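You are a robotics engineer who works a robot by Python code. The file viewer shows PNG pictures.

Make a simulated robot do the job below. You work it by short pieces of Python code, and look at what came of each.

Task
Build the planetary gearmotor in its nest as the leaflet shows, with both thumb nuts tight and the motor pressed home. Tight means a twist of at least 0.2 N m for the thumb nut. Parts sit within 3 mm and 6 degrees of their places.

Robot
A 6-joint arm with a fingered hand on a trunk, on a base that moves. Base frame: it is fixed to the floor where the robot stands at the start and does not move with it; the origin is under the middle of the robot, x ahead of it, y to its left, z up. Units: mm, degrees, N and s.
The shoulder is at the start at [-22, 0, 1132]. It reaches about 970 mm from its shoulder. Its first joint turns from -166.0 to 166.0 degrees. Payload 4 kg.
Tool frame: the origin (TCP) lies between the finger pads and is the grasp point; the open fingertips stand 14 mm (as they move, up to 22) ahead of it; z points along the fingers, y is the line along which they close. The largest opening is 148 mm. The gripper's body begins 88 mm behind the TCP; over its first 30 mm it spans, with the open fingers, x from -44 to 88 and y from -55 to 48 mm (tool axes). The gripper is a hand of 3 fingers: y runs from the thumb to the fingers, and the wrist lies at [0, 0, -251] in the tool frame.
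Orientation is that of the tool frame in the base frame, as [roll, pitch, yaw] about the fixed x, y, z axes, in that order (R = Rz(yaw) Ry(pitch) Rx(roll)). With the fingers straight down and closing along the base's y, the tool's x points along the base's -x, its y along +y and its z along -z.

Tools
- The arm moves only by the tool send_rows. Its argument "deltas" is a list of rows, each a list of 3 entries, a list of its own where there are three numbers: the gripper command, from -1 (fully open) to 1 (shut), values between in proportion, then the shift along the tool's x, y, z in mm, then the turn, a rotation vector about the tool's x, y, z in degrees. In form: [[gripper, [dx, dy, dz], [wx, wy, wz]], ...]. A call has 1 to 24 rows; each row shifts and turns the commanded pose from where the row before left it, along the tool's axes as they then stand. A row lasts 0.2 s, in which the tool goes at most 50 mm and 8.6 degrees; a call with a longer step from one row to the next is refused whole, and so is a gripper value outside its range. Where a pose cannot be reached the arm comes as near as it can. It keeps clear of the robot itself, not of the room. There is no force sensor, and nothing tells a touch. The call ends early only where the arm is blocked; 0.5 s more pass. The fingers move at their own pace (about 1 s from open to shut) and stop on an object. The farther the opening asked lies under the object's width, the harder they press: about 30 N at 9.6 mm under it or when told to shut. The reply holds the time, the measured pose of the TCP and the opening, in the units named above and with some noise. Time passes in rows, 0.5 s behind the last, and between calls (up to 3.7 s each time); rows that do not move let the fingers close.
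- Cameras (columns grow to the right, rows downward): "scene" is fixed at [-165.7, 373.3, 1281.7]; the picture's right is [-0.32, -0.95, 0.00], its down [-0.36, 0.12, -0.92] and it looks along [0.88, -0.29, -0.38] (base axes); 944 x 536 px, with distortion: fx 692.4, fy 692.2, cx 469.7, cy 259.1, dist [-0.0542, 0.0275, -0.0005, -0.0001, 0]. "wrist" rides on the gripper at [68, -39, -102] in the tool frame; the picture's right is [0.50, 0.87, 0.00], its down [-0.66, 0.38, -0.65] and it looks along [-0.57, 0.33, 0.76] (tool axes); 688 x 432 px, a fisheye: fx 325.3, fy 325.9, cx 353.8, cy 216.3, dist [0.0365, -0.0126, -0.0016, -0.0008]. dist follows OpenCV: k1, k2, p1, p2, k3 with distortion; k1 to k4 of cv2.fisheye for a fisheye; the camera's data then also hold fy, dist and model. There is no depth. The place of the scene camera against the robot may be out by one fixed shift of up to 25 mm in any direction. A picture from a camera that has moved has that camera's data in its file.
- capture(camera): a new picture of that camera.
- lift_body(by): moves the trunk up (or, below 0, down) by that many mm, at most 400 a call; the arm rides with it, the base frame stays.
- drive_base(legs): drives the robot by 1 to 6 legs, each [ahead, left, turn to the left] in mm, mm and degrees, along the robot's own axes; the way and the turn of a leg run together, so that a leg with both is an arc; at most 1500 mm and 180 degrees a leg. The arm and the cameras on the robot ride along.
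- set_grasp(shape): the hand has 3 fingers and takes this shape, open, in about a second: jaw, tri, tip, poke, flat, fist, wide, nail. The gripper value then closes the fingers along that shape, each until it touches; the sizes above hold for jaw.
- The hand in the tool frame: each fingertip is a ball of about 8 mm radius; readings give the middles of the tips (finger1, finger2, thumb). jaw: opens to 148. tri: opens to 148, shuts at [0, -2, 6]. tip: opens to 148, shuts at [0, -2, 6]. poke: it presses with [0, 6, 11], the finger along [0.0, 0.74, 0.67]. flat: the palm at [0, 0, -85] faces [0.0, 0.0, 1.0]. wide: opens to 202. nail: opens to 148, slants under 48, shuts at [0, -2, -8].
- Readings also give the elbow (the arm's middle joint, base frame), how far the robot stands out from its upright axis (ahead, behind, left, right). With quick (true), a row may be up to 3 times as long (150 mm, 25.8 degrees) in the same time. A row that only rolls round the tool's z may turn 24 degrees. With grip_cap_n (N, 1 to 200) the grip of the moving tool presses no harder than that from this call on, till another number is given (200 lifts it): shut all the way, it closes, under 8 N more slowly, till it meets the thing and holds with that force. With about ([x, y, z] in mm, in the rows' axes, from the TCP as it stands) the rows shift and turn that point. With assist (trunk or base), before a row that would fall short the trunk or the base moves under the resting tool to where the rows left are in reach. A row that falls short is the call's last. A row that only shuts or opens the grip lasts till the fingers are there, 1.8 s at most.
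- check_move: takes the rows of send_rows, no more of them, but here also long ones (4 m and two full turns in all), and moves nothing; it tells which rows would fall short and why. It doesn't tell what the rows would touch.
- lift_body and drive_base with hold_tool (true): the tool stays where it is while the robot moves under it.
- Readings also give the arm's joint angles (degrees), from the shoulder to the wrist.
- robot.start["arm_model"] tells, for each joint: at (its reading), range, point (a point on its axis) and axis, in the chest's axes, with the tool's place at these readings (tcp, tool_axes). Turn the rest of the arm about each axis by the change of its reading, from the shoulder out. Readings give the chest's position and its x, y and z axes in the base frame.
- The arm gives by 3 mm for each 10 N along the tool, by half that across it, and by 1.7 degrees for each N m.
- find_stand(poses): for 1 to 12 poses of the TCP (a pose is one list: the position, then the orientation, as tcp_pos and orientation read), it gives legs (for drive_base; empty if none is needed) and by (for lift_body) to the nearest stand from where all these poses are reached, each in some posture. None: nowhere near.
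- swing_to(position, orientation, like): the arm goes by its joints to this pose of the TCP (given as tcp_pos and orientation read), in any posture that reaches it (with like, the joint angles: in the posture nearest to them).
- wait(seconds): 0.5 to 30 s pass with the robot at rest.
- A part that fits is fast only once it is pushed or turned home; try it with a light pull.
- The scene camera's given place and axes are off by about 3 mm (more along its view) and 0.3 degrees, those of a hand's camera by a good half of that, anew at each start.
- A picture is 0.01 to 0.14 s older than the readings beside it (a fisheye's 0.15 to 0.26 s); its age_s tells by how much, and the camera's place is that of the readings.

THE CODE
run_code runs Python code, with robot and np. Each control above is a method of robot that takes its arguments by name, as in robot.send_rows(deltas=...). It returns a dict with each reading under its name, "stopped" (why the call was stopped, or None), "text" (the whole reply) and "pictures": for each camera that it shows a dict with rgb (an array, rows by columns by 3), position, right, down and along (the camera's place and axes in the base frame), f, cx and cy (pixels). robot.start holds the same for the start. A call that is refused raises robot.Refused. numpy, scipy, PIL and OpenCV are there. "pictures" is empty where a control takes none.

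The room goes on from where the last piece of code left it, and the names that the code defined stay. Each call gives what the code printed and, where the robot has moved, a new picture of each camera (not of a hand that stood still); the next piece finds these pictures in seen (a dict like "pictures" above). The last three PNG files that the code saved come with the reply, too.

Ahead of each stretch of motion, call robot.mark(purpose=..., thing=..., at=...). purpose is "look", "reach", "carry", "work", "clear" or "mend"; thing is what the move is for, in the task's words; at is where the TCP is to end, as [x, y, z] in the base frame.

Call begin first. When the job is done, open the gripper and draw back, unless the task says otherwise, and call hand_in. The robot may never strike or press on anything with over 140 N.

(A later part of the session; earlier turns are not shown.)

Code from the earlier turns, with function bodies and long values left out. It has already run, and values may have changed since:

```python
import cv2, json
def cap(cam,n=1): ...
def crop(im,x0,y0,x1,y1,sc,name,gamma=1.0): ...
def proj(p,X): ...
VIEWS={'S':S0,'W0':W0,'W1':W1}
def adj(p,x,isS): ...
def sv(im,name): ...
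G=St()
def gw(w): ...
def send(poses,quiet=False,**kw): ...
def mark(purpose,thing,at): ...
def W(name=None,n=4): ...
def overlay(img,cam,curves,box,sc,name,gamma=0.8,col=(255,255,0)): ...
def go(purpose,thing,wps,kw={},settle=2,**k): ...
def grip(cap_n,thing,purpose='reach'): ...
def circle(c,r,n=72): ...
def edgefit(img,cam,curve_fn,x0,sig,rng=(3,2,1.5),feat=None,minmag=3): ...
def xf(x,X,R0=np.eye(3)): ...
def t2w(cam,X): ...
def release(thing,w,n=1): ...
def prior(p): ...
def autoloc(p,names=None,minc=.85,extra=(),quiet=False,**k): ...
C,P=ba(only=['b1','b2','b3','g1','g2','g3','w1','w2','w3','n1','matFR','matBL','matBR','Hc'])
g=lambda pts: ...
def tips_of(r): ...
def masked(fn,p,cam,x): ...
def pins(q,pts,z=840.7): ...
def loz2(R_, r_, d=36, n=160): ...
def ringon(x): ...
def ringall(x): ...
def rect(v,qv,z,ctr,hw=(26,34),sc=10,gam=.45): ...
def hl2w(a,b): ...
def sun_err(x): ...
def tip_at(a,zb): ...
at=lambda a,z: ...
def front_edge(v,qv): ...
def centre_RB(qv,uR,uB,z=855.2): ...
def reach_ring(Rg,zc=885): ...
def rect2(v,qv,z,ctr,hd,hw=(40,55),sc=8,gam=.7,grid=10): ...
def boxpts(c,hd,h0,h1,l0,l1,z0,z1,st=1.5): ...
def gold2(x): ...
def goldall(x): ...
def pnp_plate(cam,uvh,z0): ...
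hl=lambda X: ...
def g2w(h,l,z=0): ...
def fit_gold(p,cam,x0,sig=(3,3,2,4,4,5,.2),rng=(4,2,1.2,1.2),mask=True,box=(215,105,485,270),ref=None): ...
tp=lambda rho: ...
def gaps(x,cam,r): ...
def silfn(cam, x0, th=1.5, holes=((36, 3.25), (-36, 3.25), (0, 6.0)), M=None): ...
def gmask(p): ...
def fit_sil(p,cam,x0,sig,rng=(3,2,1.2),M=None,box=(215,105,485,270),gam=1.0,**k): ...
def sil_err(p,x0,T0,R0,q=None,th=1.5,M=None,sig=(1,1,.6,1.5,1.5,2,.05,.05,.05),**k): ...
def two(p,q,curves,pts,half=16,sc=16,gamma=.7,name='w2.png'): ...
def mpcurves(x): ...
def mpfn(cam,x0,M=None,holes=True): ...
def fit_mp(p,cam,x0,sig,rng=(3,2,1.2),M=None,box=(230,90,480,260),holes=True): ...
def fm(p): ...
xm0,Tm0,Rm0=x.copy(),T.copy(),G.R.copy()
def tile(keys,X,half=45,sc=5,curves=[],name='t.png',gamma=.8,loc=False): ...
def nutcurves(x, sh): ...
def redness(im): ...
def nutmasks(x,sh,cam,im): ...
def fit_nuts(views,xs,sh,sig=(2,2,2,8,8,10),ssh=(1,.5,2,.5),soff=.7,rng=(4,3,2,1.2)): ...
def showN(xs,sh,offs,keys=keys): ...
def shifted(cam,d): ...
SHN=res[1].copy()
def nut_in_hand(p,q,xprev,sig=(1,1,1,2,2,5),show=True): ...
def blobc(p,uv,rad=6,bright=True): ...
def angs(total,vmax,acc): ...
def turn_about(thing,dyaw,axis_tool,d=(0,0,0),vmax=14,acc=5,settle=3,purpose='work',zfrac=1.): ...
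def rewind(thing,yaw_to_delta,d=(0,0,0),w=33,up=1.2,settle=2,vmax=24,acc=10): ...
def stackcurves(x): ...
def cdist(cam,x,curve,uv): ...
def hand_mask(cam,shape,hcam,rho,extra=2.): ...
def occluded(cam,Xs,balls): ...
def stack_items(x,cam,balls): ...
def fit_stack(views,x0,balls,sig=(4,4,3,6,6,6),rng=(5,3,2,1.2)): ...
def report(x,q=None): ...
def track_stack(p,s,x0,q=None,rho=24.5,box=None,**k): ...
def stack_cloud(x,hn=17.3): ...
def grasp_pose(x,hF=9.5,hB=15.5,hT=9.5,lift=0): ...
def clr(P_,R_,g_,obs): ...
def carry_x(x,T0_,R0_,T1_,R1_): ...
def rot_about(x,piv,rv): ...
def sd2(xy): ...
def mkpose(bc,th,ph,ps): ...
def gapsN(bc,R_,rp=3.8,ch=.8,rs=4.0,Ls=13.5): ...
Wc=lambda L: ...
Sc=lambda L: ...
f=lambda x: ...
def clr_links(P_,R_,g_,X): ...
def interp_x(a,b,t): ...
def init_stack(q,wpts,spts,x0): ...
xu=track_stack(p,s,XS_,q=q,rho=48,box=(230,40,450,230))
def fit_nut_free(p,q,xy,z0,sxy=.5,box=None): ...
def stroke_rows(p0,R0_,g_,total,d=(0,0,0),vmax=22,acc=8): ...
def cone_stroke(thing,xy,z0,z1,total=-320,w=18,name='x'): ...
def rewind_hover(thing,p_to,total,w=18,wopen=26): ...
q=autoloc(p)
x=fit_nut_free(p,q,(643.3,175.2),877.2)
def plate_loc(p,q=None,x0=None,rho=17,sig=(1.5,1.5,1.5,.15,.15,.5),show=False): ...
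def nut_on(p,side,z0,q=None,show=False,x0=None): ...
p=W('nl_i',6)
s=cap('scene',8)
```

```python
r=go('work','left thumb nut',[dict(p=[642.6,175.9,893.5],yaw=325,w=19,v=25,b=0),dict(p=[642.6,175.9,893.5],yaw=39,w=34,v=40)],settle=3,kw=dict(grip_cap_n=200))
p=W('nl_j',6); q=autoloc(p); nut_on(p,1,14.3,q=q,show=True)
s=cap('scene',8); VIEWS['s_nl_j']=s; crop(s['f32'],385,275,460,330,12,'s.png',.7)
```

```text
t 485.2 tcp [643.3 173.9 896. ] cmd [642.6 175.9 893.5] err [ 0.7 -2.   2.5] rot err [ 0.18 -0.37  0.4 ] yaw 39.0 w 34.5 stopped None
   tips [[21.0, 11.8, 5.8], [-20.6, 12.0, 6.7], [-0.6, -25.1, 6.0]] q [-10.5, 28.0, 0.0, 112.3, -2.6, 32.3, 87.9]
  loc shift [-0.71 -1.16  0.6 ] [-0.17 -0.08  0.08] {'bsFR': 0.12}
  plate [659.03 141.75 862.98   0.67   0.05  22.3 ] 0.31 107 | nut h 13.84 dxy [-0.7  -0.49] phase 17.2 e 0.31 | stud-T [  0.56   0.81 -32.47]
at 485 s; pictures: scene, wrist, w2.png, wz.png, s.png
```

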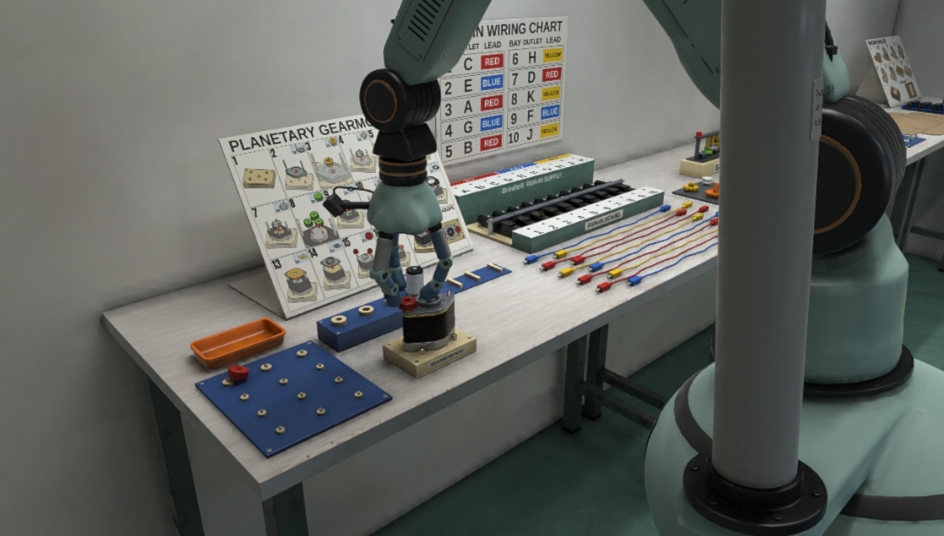

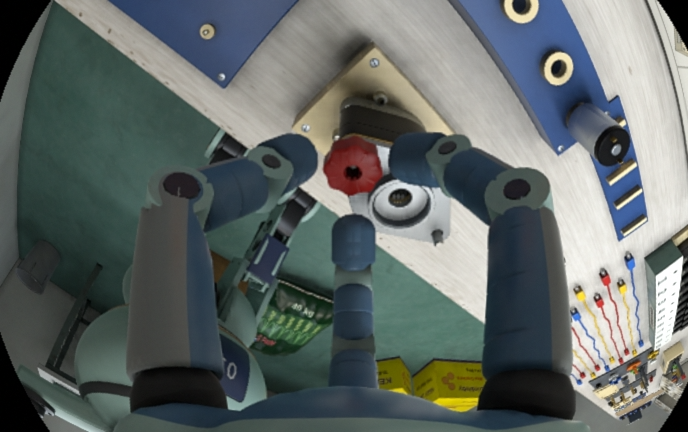

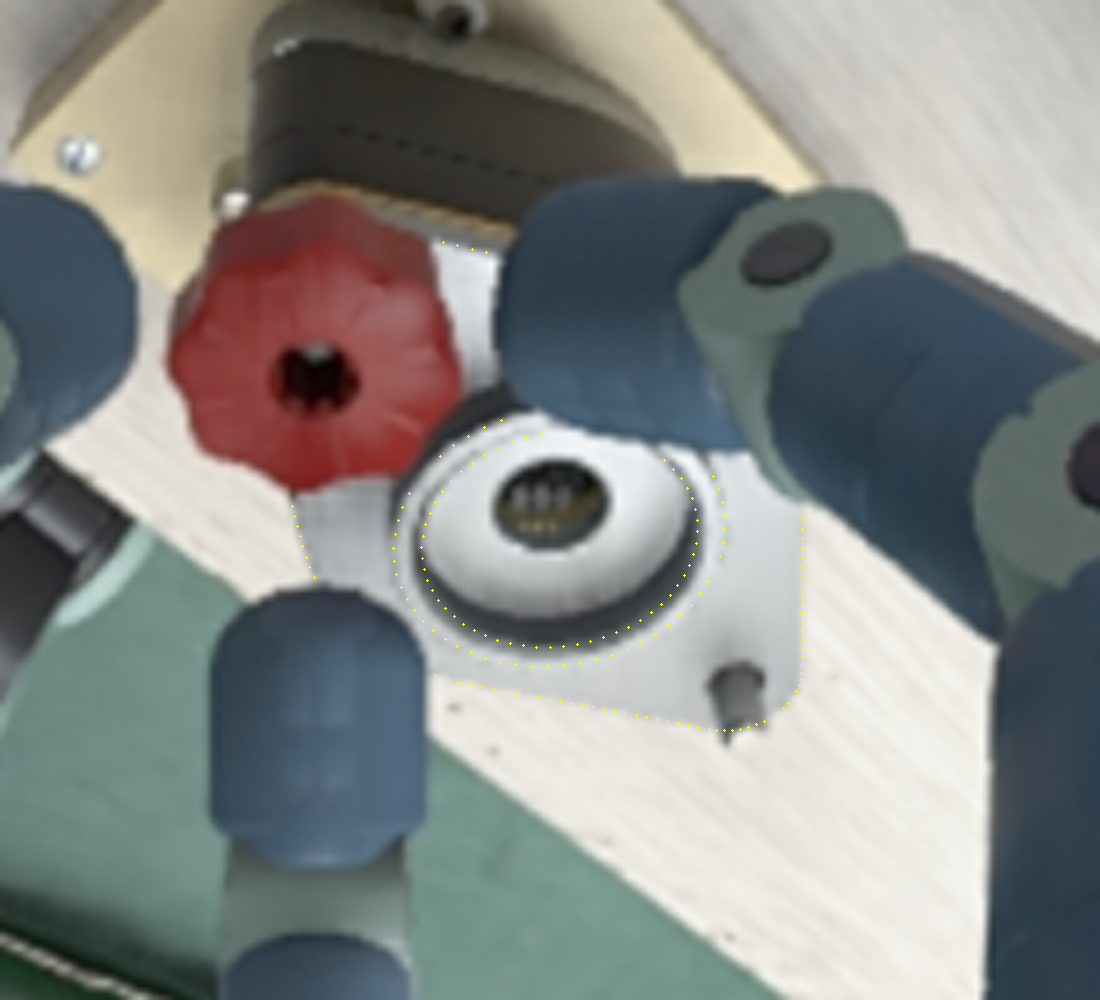

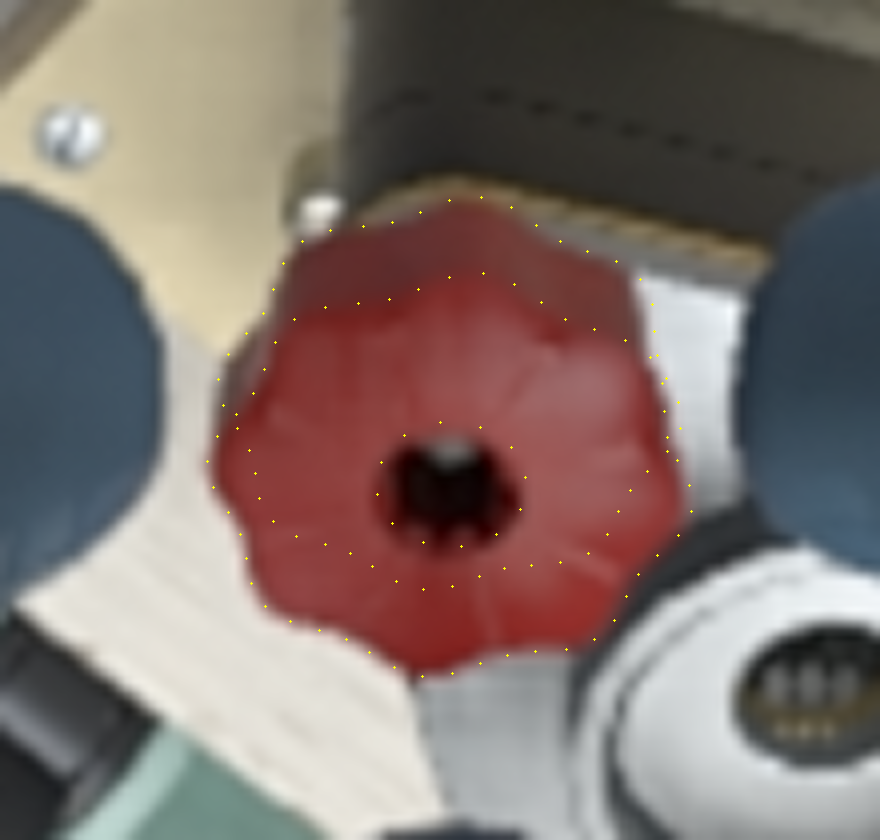

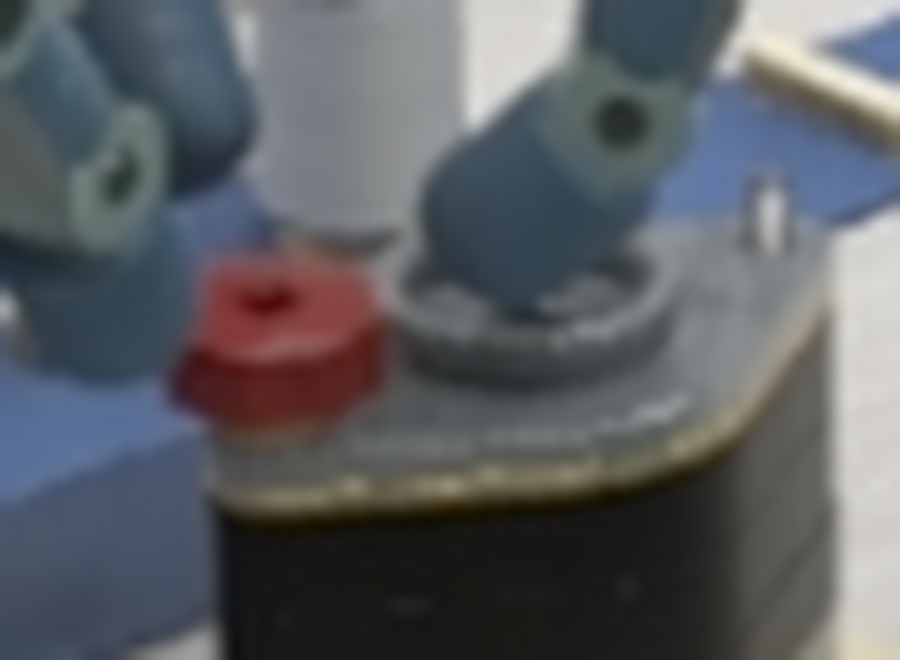

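```python
s=cap('scene',24); VIEWS['s_nl_j']=s
ks=['s_nl_d','s_nl_e','s_nl_g','s_nl_h','s_nl_i','s_nl_j']
a=[cv2.resize(np.clip(VIEWS[k]['f32'][296:320,396:424],0,255),None,fx=18,fy=18,interpolation=cv2.INTER_CUBIC) for k in ks]
sv((255*(np.clip(np.vstack([np.hstack(a[:3]),np.hstack(a[3:])]),0,255)/255)**.7).astype(np.uint8),'s.png')
np.set_printoptions(linewidth=200)
for k in ks:
    im=VIEWS[k]['f32'][305:317,405:410].mean(1); print(k,'G-B',(im[:,1]-im[:,2]).round(0),'G',im[:,1].round(0))
for r_ in (6,7):
    uv=proj(C['S'],circle((644.2,174.8,862.3),r_,72)); print(r_,uv[:,1].max(),uv[:,0].min(),uv[:,0].max())
print(proj(C['S'],np.array([[644,175,862.3],[644,175,863.3]])))
uv=proj(C['S'],xf(xu,circle((0,0,0),17.1,72))); i=uv[:,1].argmax(); print(uv[i]); print(VIEWS['s_nl_j']['f32'][303:312,int(uv[i,0])-1:int(uv[i,0])+2,1].mean(1).round(0))
```

```text
s_nl_d G-B [-6. -3.  0.  4.  8.  9.  6.  2.  0.  2.  9. 15.] G [35. 24. 15. 17. 33. 41. 39. 48. 56. 57. 62. 75.]
s_nl_e G-B [ 0.  1.  2.  4.  8.  9.  6.  2. -0.  2.  8. 15.] G [12. 14. 15. 19. 33. 41. 39. 48. 53. 55. 61. 75.]
s_nl_g G-B [-4. -1.  1.  3.  7. 11.  9.  4.  2.  3. 11. 18.] G [29. 17. 14. 15. 24. 46. 46. 49. 58. 61. 67. 81.]
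s_nl_h G-B [-0.  1.  1.  3.  7. 11.  9.  5.  1.  3. 10. 17.] G [13. 14. 15. 16. 24. 46. 46. 49. 56. 59. 65. 79.]
s_nl_i G-B [-8. -9. -8. -5.  1.  7.  9.  6.  2.  3.  9. 16.] G [31. 34. 34. 30. 24. 31. 45. 52. 55. 55. 62. 76.]
s_nl_j G-B [ 1.  1.  1.  2.  4.  7.  9.  6.  2.  3.  9. 15.] G [19. 13. 15. 16. 18. 28. 43. 45. 50. 52. 59. 75.]
6 312.11541650324074 402.70626415325535 411.6405832680371
7 312.4548678106981 401.961333254598 412.38469763443555
[[407.06 310.18]
 [407.04 309.51]]
[427.89 307.56]
[52. 36. 31. 24. 27. 45. 56. 67. 80.]
at 485 s; pictures: s.png
```

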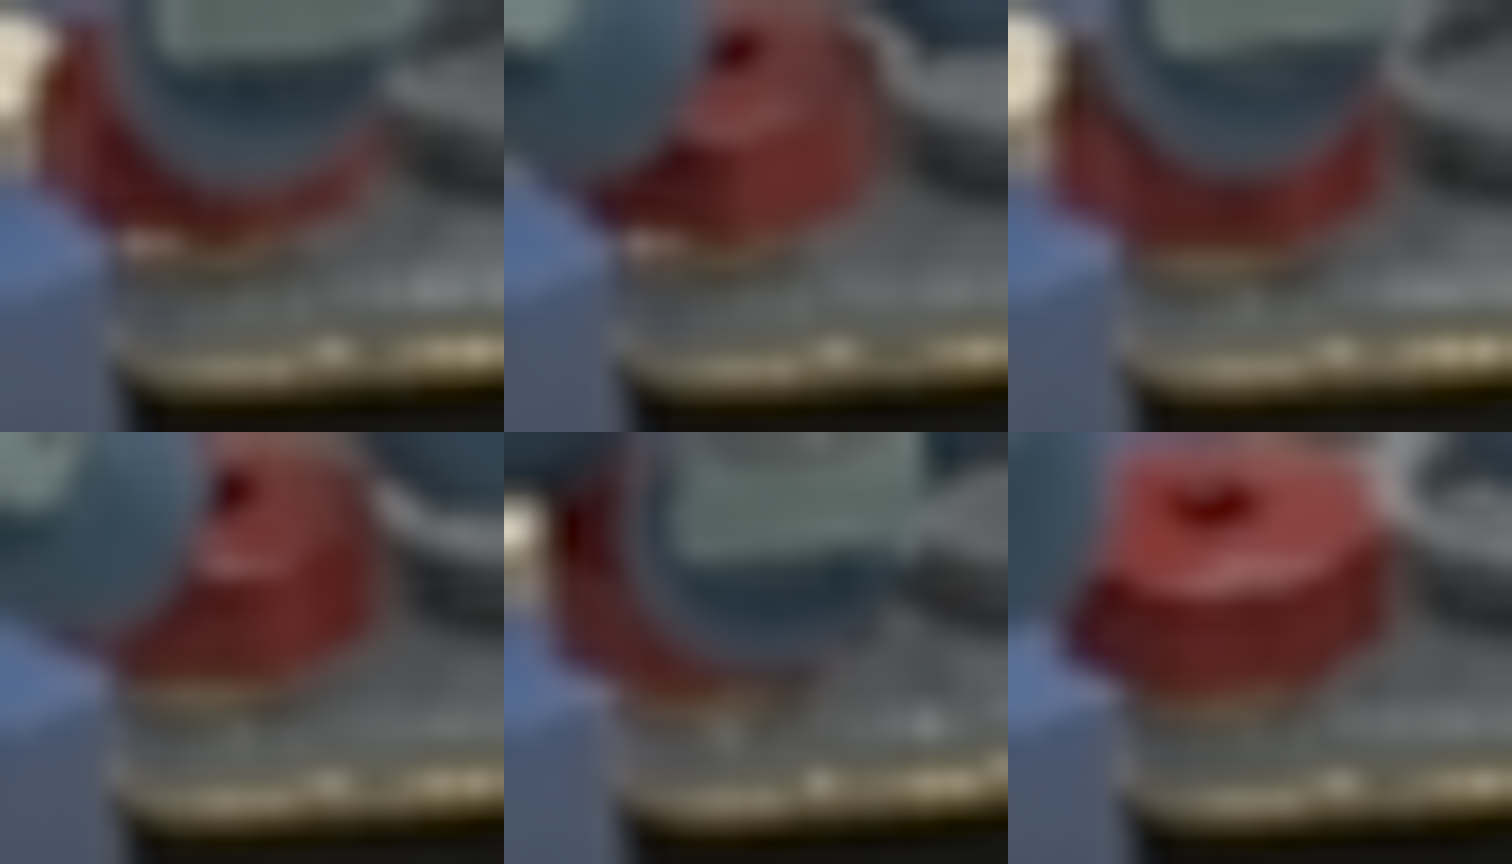

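```python
r=go('work','left thumb nut',[dict(p=[642.5,176.2,879.8],yaw=35,w=34,v=25)],settle=2)
p=W('nl_k',6); q=autoloc(p); xp,x,T=nut_on(p,1,14,q=q,show=True); print('nut-T',(x[:3]-T).round(2))
s=cap('scene',8); crop(s['f32'],385,275,460,330,12,'s.png',.7)
```

```text
t 486.1 tcp [643.6 174.2 880.6] cmd [642.5 176.2 879.8] err [ 1.1 -2.   0.8] rot err [ 0.01 -0.36  0.5 ] yaw 35.0 w 34.5 stopped None
   tips [[21.0, 11.8, 5.8], [-20.6, 12.0, 6.7], [-0.6, -25.1, 6.0]] q [-10.5, 29.8, 0.0, 112.1, -2.8, 30.7, 92.1]
  loc shift [-0.41 -0.62  0.29] [-0.1  -0.04  0.06] {'bsFR': 0.08}
  plate [658.98 141.4  862.41   0.66  -0.79  22.55] 0.31 117 | nut h 14.66 dxy [-0.02 -0.06] phase 17.4 e 0.39 | stud-T [ -0.01  -0.3  -19.22]
nut-T [-0.03 -0.36 -4.86]
at 486 s; pictures: scene, wrist, w2.png, wz.png, s.png
```

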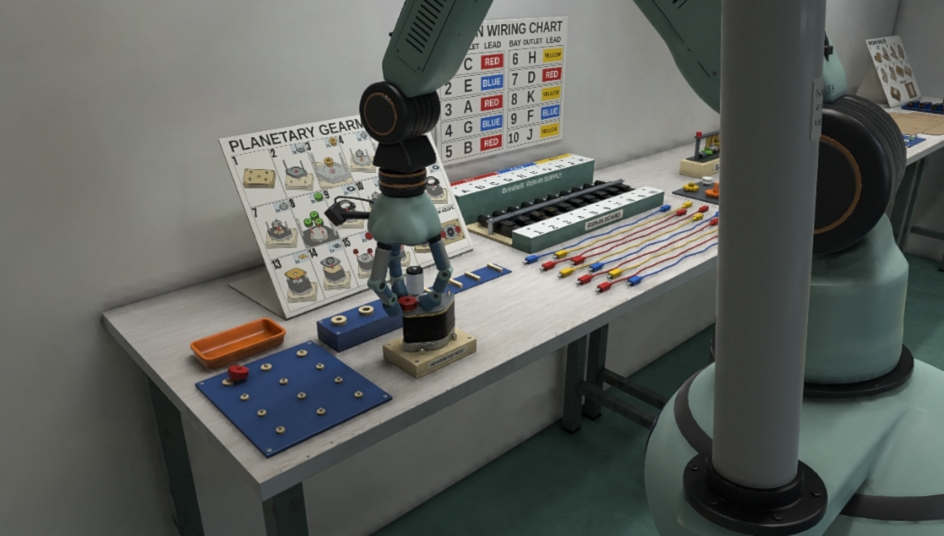

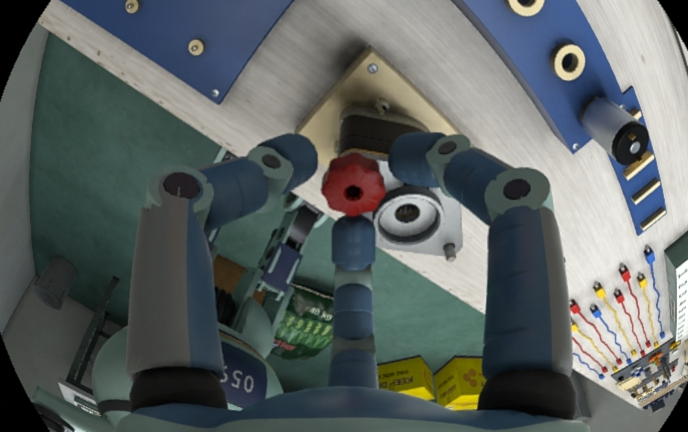

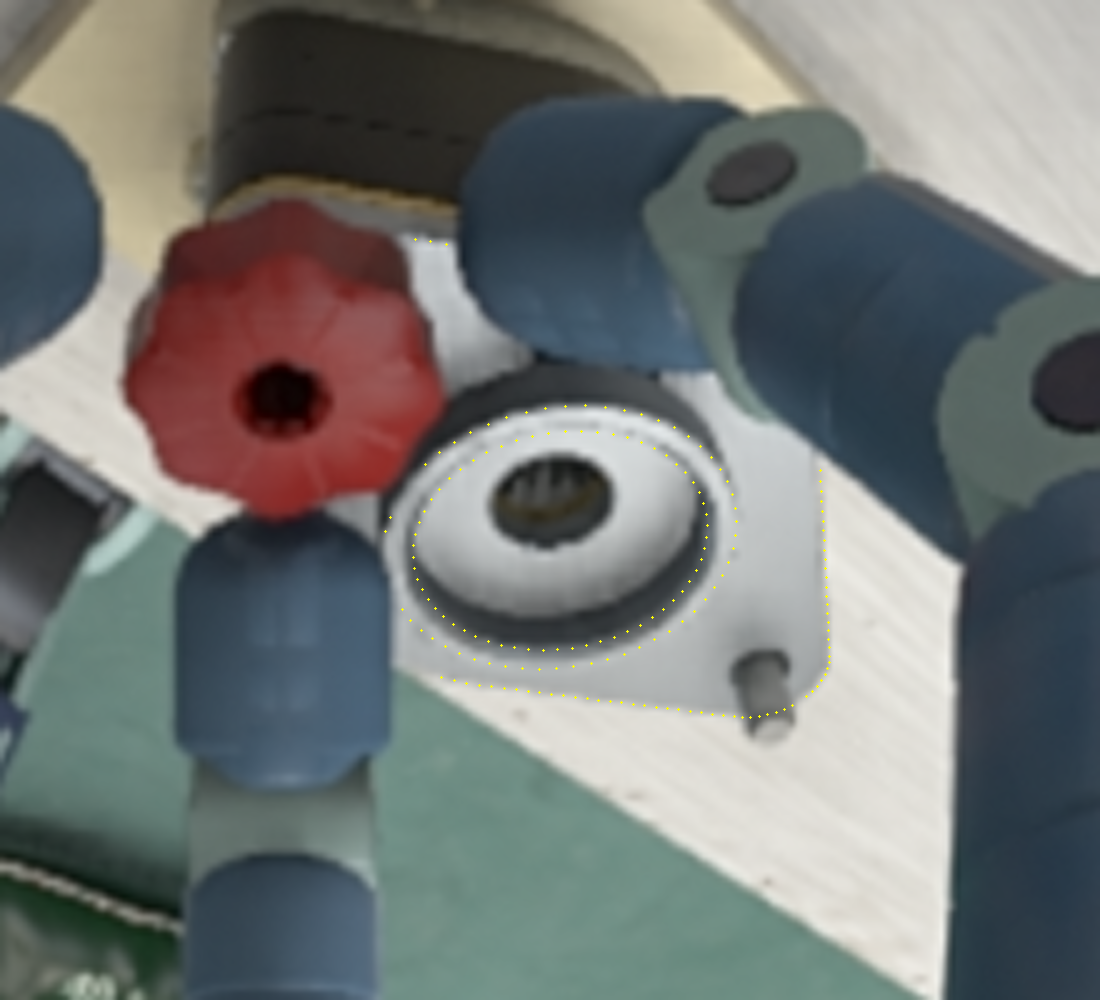

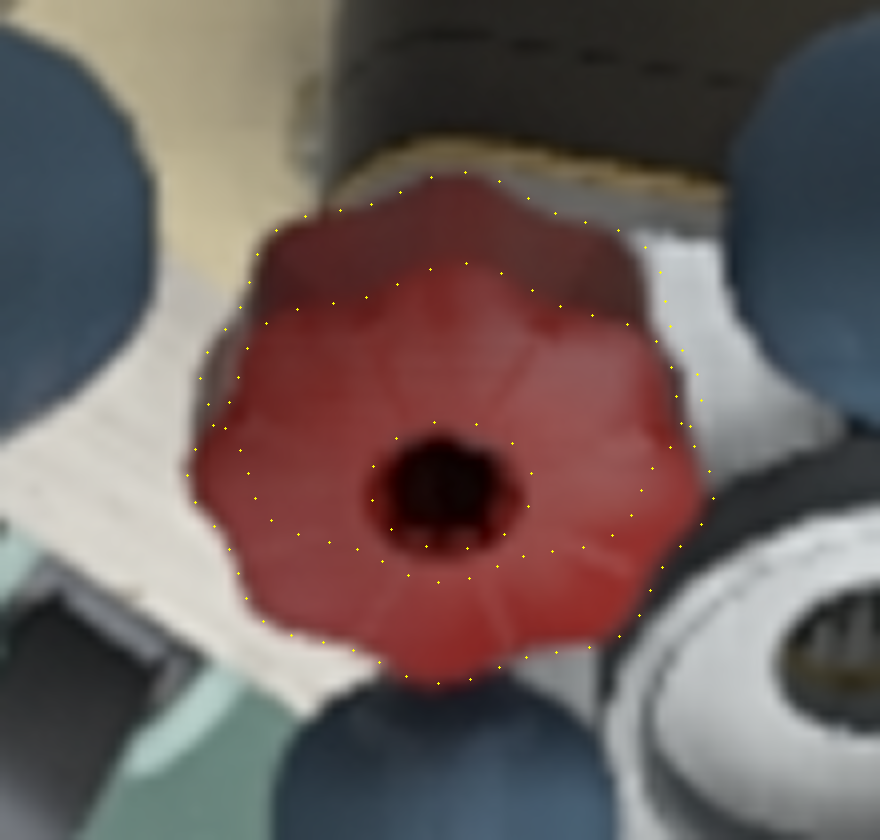

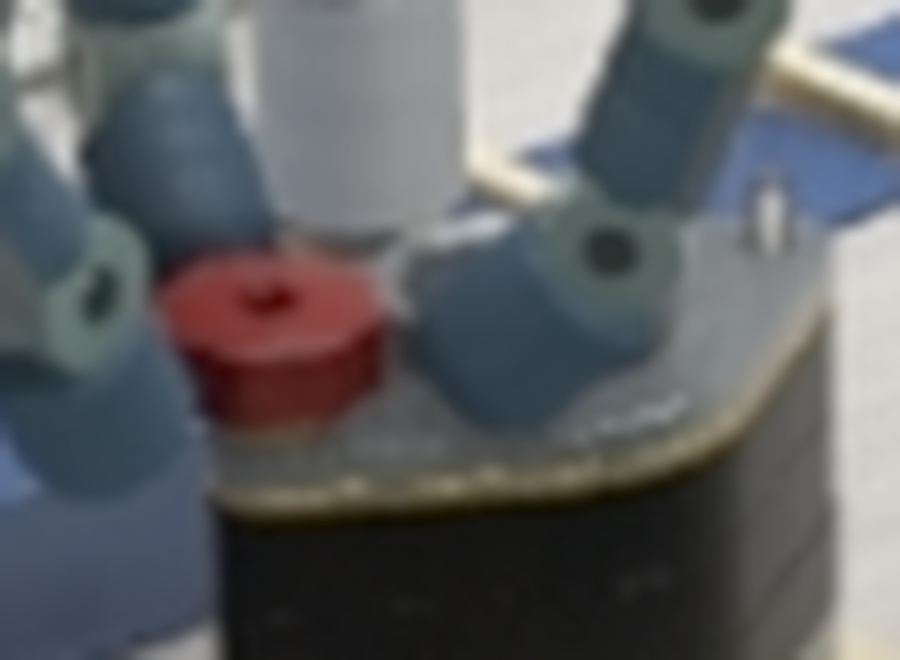

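```python
mark('work','left thumb nut',[642.5,176.0,879.0])
r=send([(np.array([642.5,176.0,879.0]),G.R.copy(),G.g)],quiet=True)
r=grip(22,'left thumb nut','work')
p=W('nl_l',4); q=autoloc(p); xp,x,T=nut_on(p,1,14,q=q); print('nut-T',(x[:3]-T).round(2))
r=turn_about('left thumb nut',-27,(0,-.5),vmax=6,acc=3,settle=2)
p=W('nl_m',6); q=autoloc(p); xp,x,T=nut_on(p,1,14,q=q,show=True); print('nut-T',(x[:3]-T).round(2))
s=cap('scene',8); crop(s['f32'],385,275,460,330,12,'s.png',.7)
```

```text
t 487.7 tcp [643.5 175.1 878.9] cmd [642.5 176.  879. ] err [ 1.  -0.9 -0.1] rot err [ 0.01 -0.36  0.6 ] yaw 35.0 w 22.8 stopped None
   tips [[15.0, 9.0, 5.1], [-15.8, 9.2, 6.1], [-0.1, -18.6, 4.4]] q [-10.5, 30.0, 0.0, 112.2, -2.8, 30.5, 92.1]
  loc shift [-0.66 -0.71  0.21] [-0.11 -0.09  0.06] {'bsFR': 0.09}
  plate [659.31 142.12 863.38   0.31   0.79  21.52] 0.38 95 | nut h 15.33 dxy [-1.46 -0.62] phase 17.7 e 0.33 | stud-T [  1.64   1.21 -17.48]
nut-T [ 0.17  0.59 -2.44]
t 490.4 tcp [642.2 175.4 880.4] cmd [642.28 175.91 879.  ] err [-0.08 -0.51  1.4 ] rot err [ 0.01 -0.1   0.7 ] yaw 8.0 w 22.9 stopped None
   tips [[14.8, 8.5, 5.6], [-15.8, 9.2, 6.1], [-0.1, -18.6, 4.4]] q [-10.5, 29.9, 0.0, 112.0, -2.7, 31.0, 118.9]
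  loc shift [-0.22 -0.32 -0.13] [-0.04  0.01  0.06] {'bsFR': 0.04, 'matFL': 0.03}
  plate [658.   140.71 861.74  -0.01   0.57  22.46] 0.38 52 | nut h 14.42 dxy [-1.1  -0.02] phase 37.4 e 0.35 | stud-T [  0.15  -0.29 -19.17]
nut-T [-0.96 -0.31 -4.81]
at 490 s; pictures: scene, wrist, w2.png, wz.png, s.png
```

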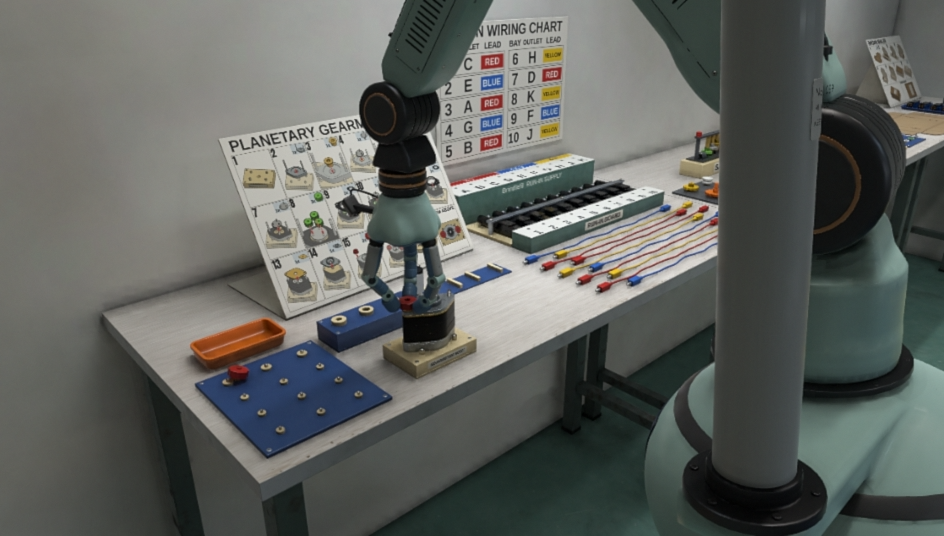

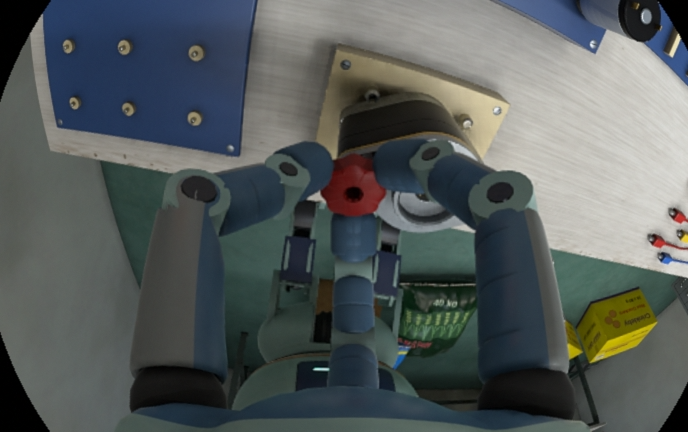

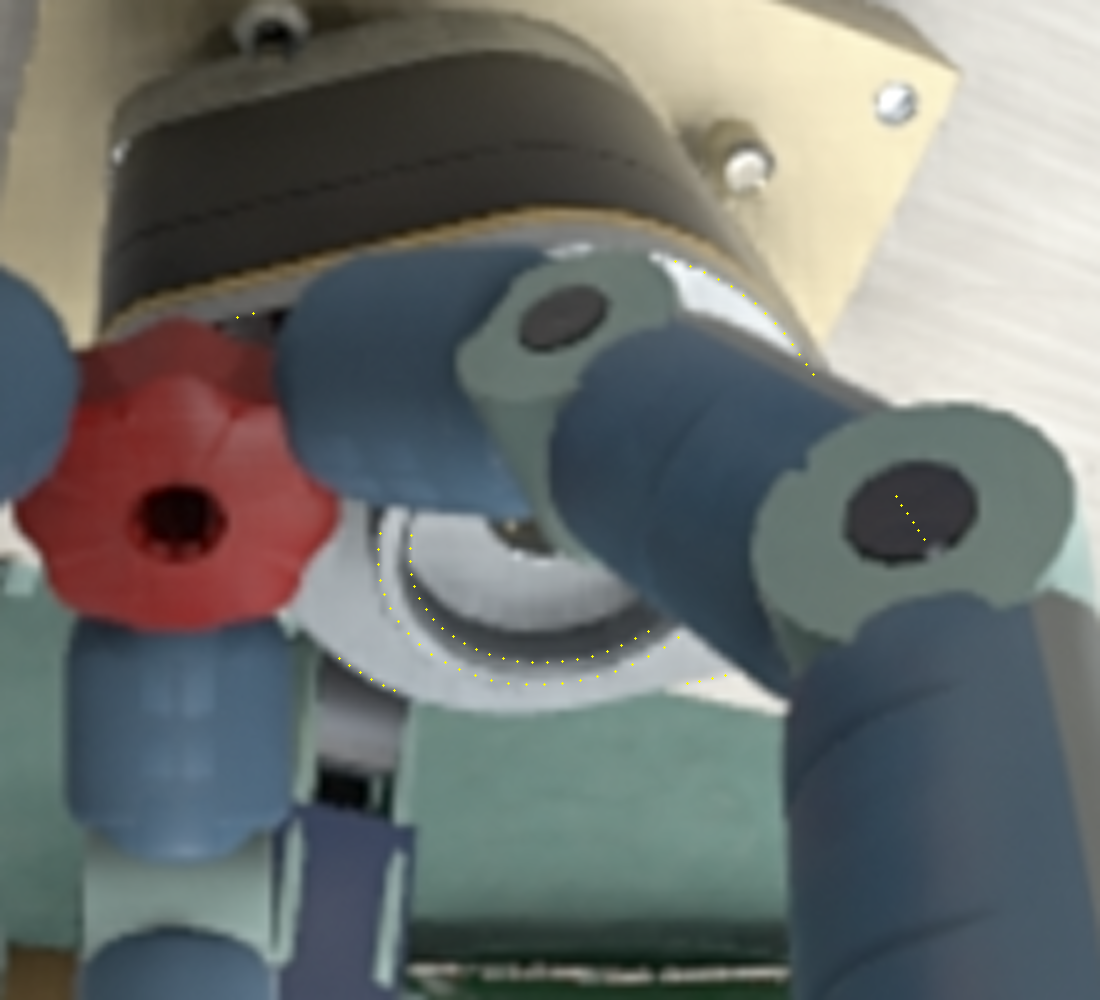

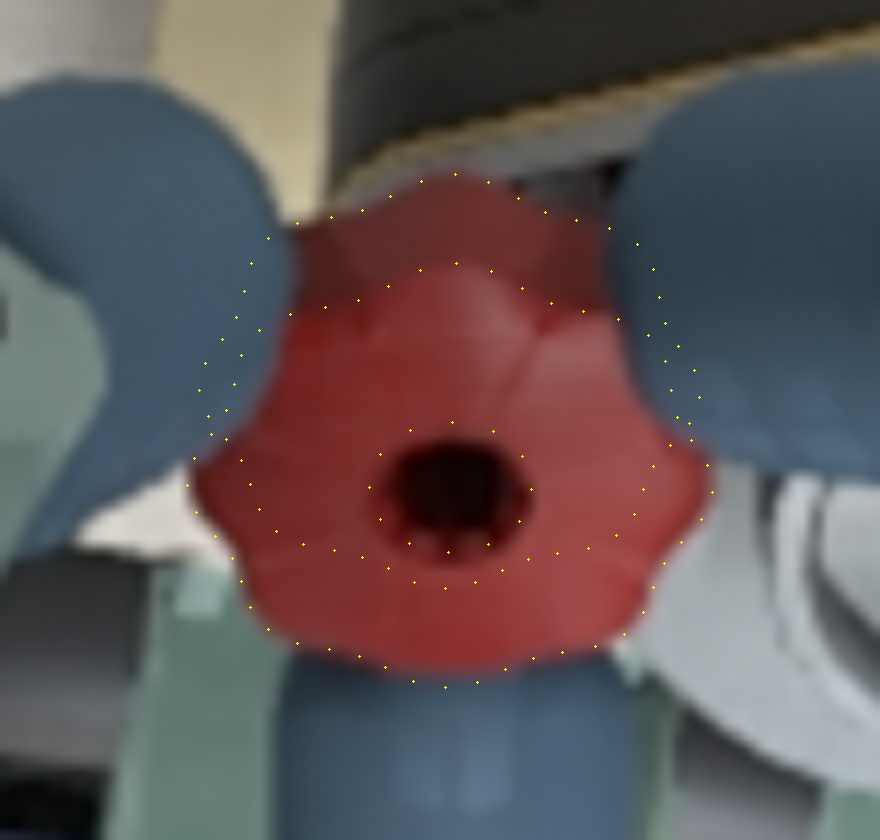

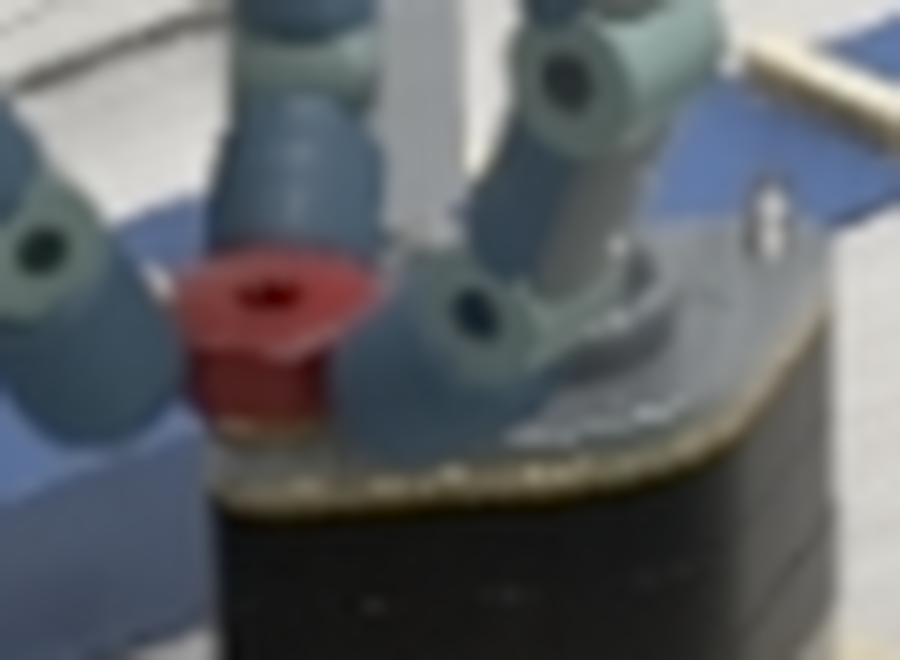

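```python
r=release('left thumb nut',32)
r=go('work','left thumb nut',[dict(p=[642.5,175.9,893.0],R=G.R.copy(),w=32,v=50)],settle=1)
r=rewind_hover('left thumb nut',[642.6,175.9,893.0],277,wopen=30)
p=W('nl_n',6); q=autoloc(p); xp,x,T=nut_on(p,1,14,q=q); print('nut-T',(x[:3]-T).round(2))
r=cone_stroke('left thumb nut',(642.6,175.9),885.3,885.1,total=-250)
p=W('nl_o',6); q=autoloc(p); q=adj(q,np.zeros(6),0); 
s=cap('scene',8); VIEWS['s_nl_o']=s; crop(s['f32'],385,275,460,330,12,'s.png',.7)
crop(p['f32'],280,110,470,260,6,'wz.png',.8)
```

```text
t 492.3 tcp [642.2 175.4 880.3] cmd [642.28 175.91 879.  ] err [-0.08 -0.51  1.3 ] rot err [ 0.01 -0.1   0.7 ] yaw 8.0 w 32.2 stopped None
   tips [[21.2, 11.7, 6.8], [-21.0, 11.8, 5.7], [-0.4, -24.3, 5.5]] q [-10.5, 29.9, 0.0, 112.0, -2.7, 31.0, 118.9]
t 493.1 tcp [641.6 176.2 894. ] cmd [642.5 175.9 893. ] err [-0.9  0.3  1. ] rot err [ 0.01 -0.1   0.7 ] yaw 8.0 w 32.2 stopped None
   tips [[21.2, 11.7, 6.8], [-21.0, 11.8, 5.7], [-0.4, -24.3, 5.5]] q [-10.6, 28.3, 0.0, 111.9, -2.6, 32.8, 118.9]
t 496.6 tcp [643.2 175.4 895.1] cmd [642.6 175.9 893. ] err [ 0.6 -0.5  2.1] rot err [ 0.12 -0.07  0.4 ] yaw 285.0 w 17.5 stopped None
   tips [[14.3, 8.5, 6.0], [-14.1, 8.0, 6.4], [-0.1, -18.0, 6.3]] q [-10.4, 28.2, 0.0, 111.9, -2.2, 32.7, -158.4]
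  loc shift [-0.14 -0.32  0.8 ] [-0.05  0.07 -0.03] {'bsFL': 0.13, 'matFR': 0.19}
  plate [658.37 141.63 860.24   0.31   0.41  21.87] 0.46 148 | nut h 10.49 dxy [-1.24 -0.1 ] phase 36.8 e 0.36 | stud-T [  1.25  -0.46 -35.49]
nut-T [  0.01  -0.56 -25.25]
t 497.1 tcp [642.9 175.3 891.3] cmd [642.6 175.9 885.3] err [ 0.3 -0.6  6. ] rot err [ 0.22 -0.04  0.3 ] yaw 285.0 w 17.8 stopped None
   tips [[14.1, 8.2, 6.3], [-15.0, 8.1, 6.1], [-0.1, -18.0, 6.3]] q [-10.4, 28.8, 0.0, 111.9, -2.2, 32.1, -158.3]
t 500.5 tcp [641.9 174.  888. ] cmd [642.6 175.9 885.1] err [-0.7 -1.9  2.9] rot err [ 0.12 -0.16  0.8 ] yaw 35.0 w 18.3 stopped None
   tips [[15.7, 9.7, 6.5], [-15.7, 8.8, 6.5], [-0.1, -18.0, 6.3]] q [-10.4, 28.9, 0.0, 112.2, -2.2, 31.7, 91.2]
no landmarks
at 501 s; pictures: scene, wrist, s.png, wz.png
```

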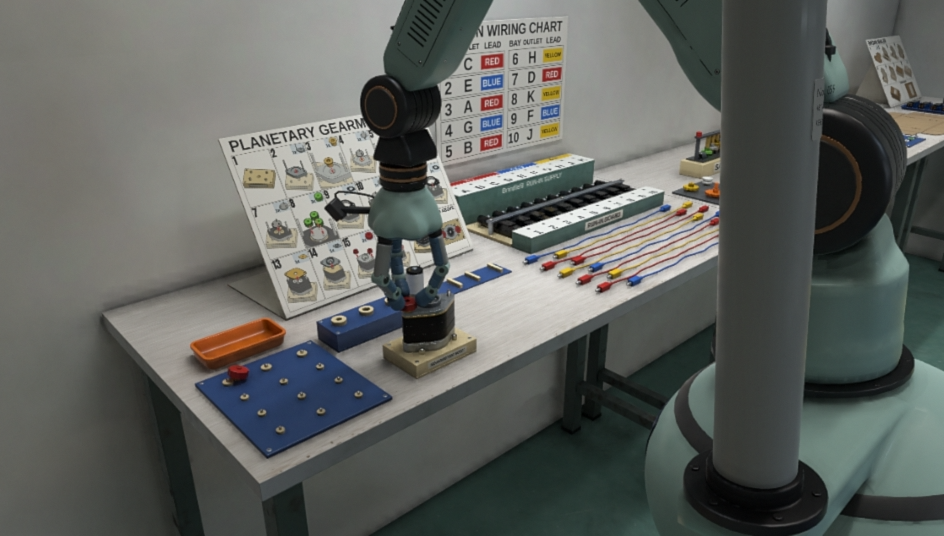

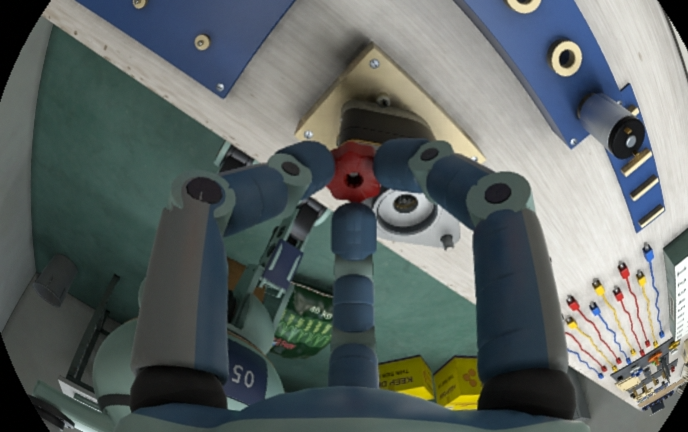

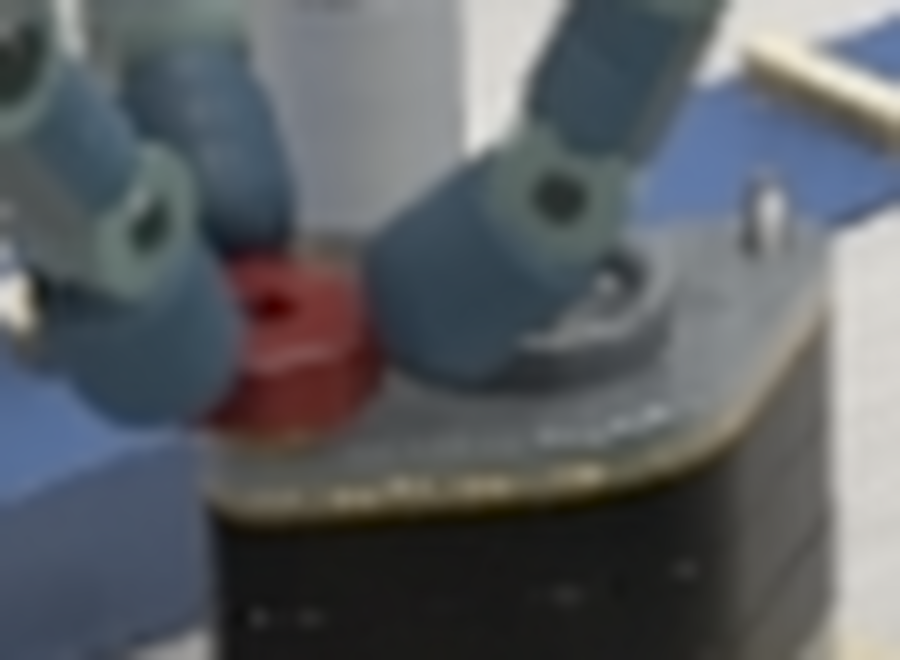

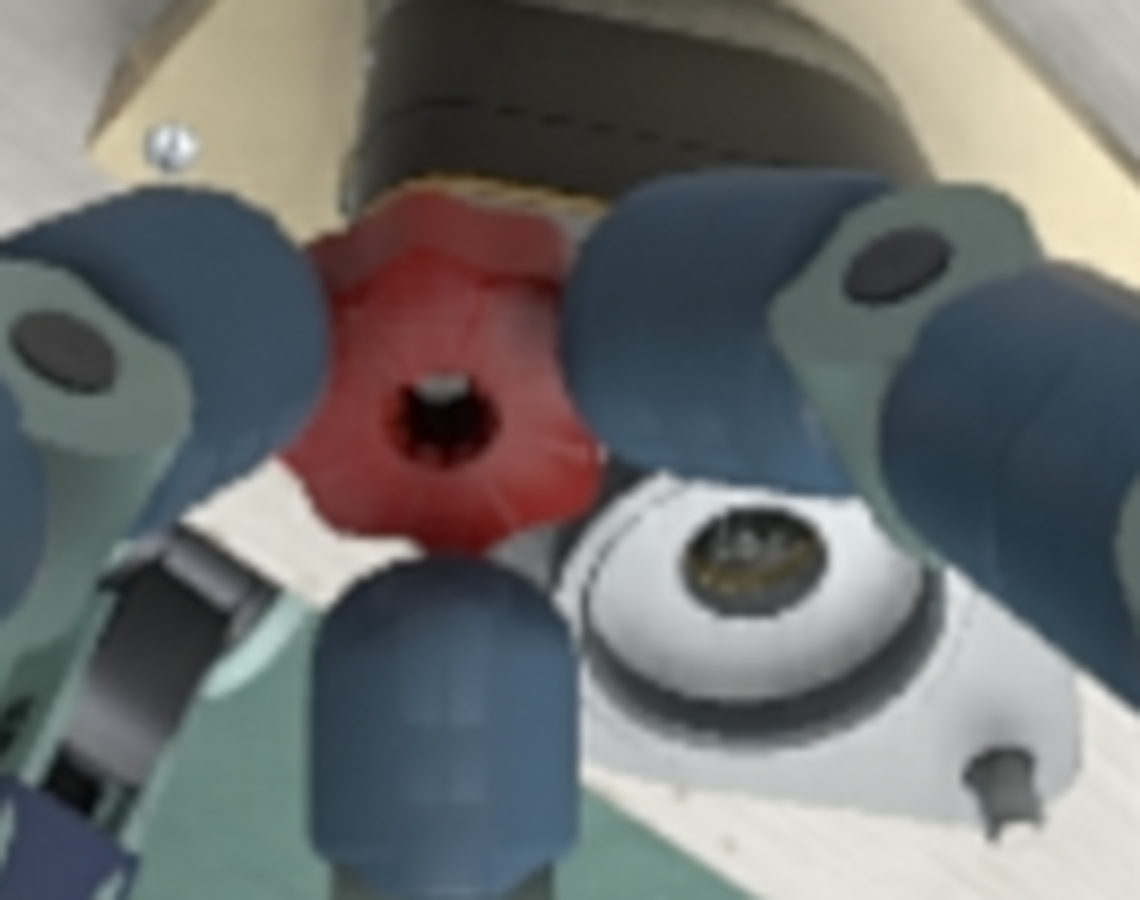

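```python
r=release('left thumb nut',34)
r=go('work','left thumb nut',[dict(p=[642.4,176.0,879.2],yaw=35,w=34,v=25)],settle=2)
p=W('nl_p',6); q=autoloc(p); xp,x,T=nut_on(p,1,13.5,q=q,show=True); print('nut-T',(x[:3]-T).round(2))
s=cap('scene',8); VIEWS['s_nl_p']=s; crop(s['f32'],385,275,460,330,12,'s.png',.7)
```

```text
t 501.4 tcp [642.4 175.  886.4] cmd [642.6 175.9 885.1] err [-0.2 -0.9  1.3] rot err [ 0.2  -0.11  0.7 ] yaw 35.0 w 34.2 stopped None
   tips [[21.9, 12.2, 6.2], [-21.6, 13.2, 6.0], [-0.1, -25.3, 6.0]] q [-10.4, 29.1, 0.0, 112.2, -2.3, 31.5, 91.4]
t 502.1 tcp [642.8 174.2 881.5] cmd [642.4 176.  879.2] err [ 0.4 -1.8  2.3] rot err [ 0.25 -0.19  0.6 ] yaw 35.0 w 34.2 stopped None
   tips [[21.9, 12.2, 6.2], [-21.6, 13.2, 6.0], [-0.1, -25.3, 6.0]] q [-10.4, 29.7, 0.0, 112.2, -2.3, 30.9, 91.4]
  loc shift [-0.74 -1.12  0.6 ] [-0.15 -0.07  0.09] {'bsFR': 0.11}
  plate [657.84 141.23 862.15  -0.07  -1.    22.35] 0.33 127 | nut h 13.44 dxy [-0.18 -0.08] phase 28.2 e 0.31 | stud-T [ -0.28   0.38 -19.72]
nut-T [-0.46  0.3  -6.11]
at 502 s; pictures: scene, wrist, w2.png, wz.png, s.png
```

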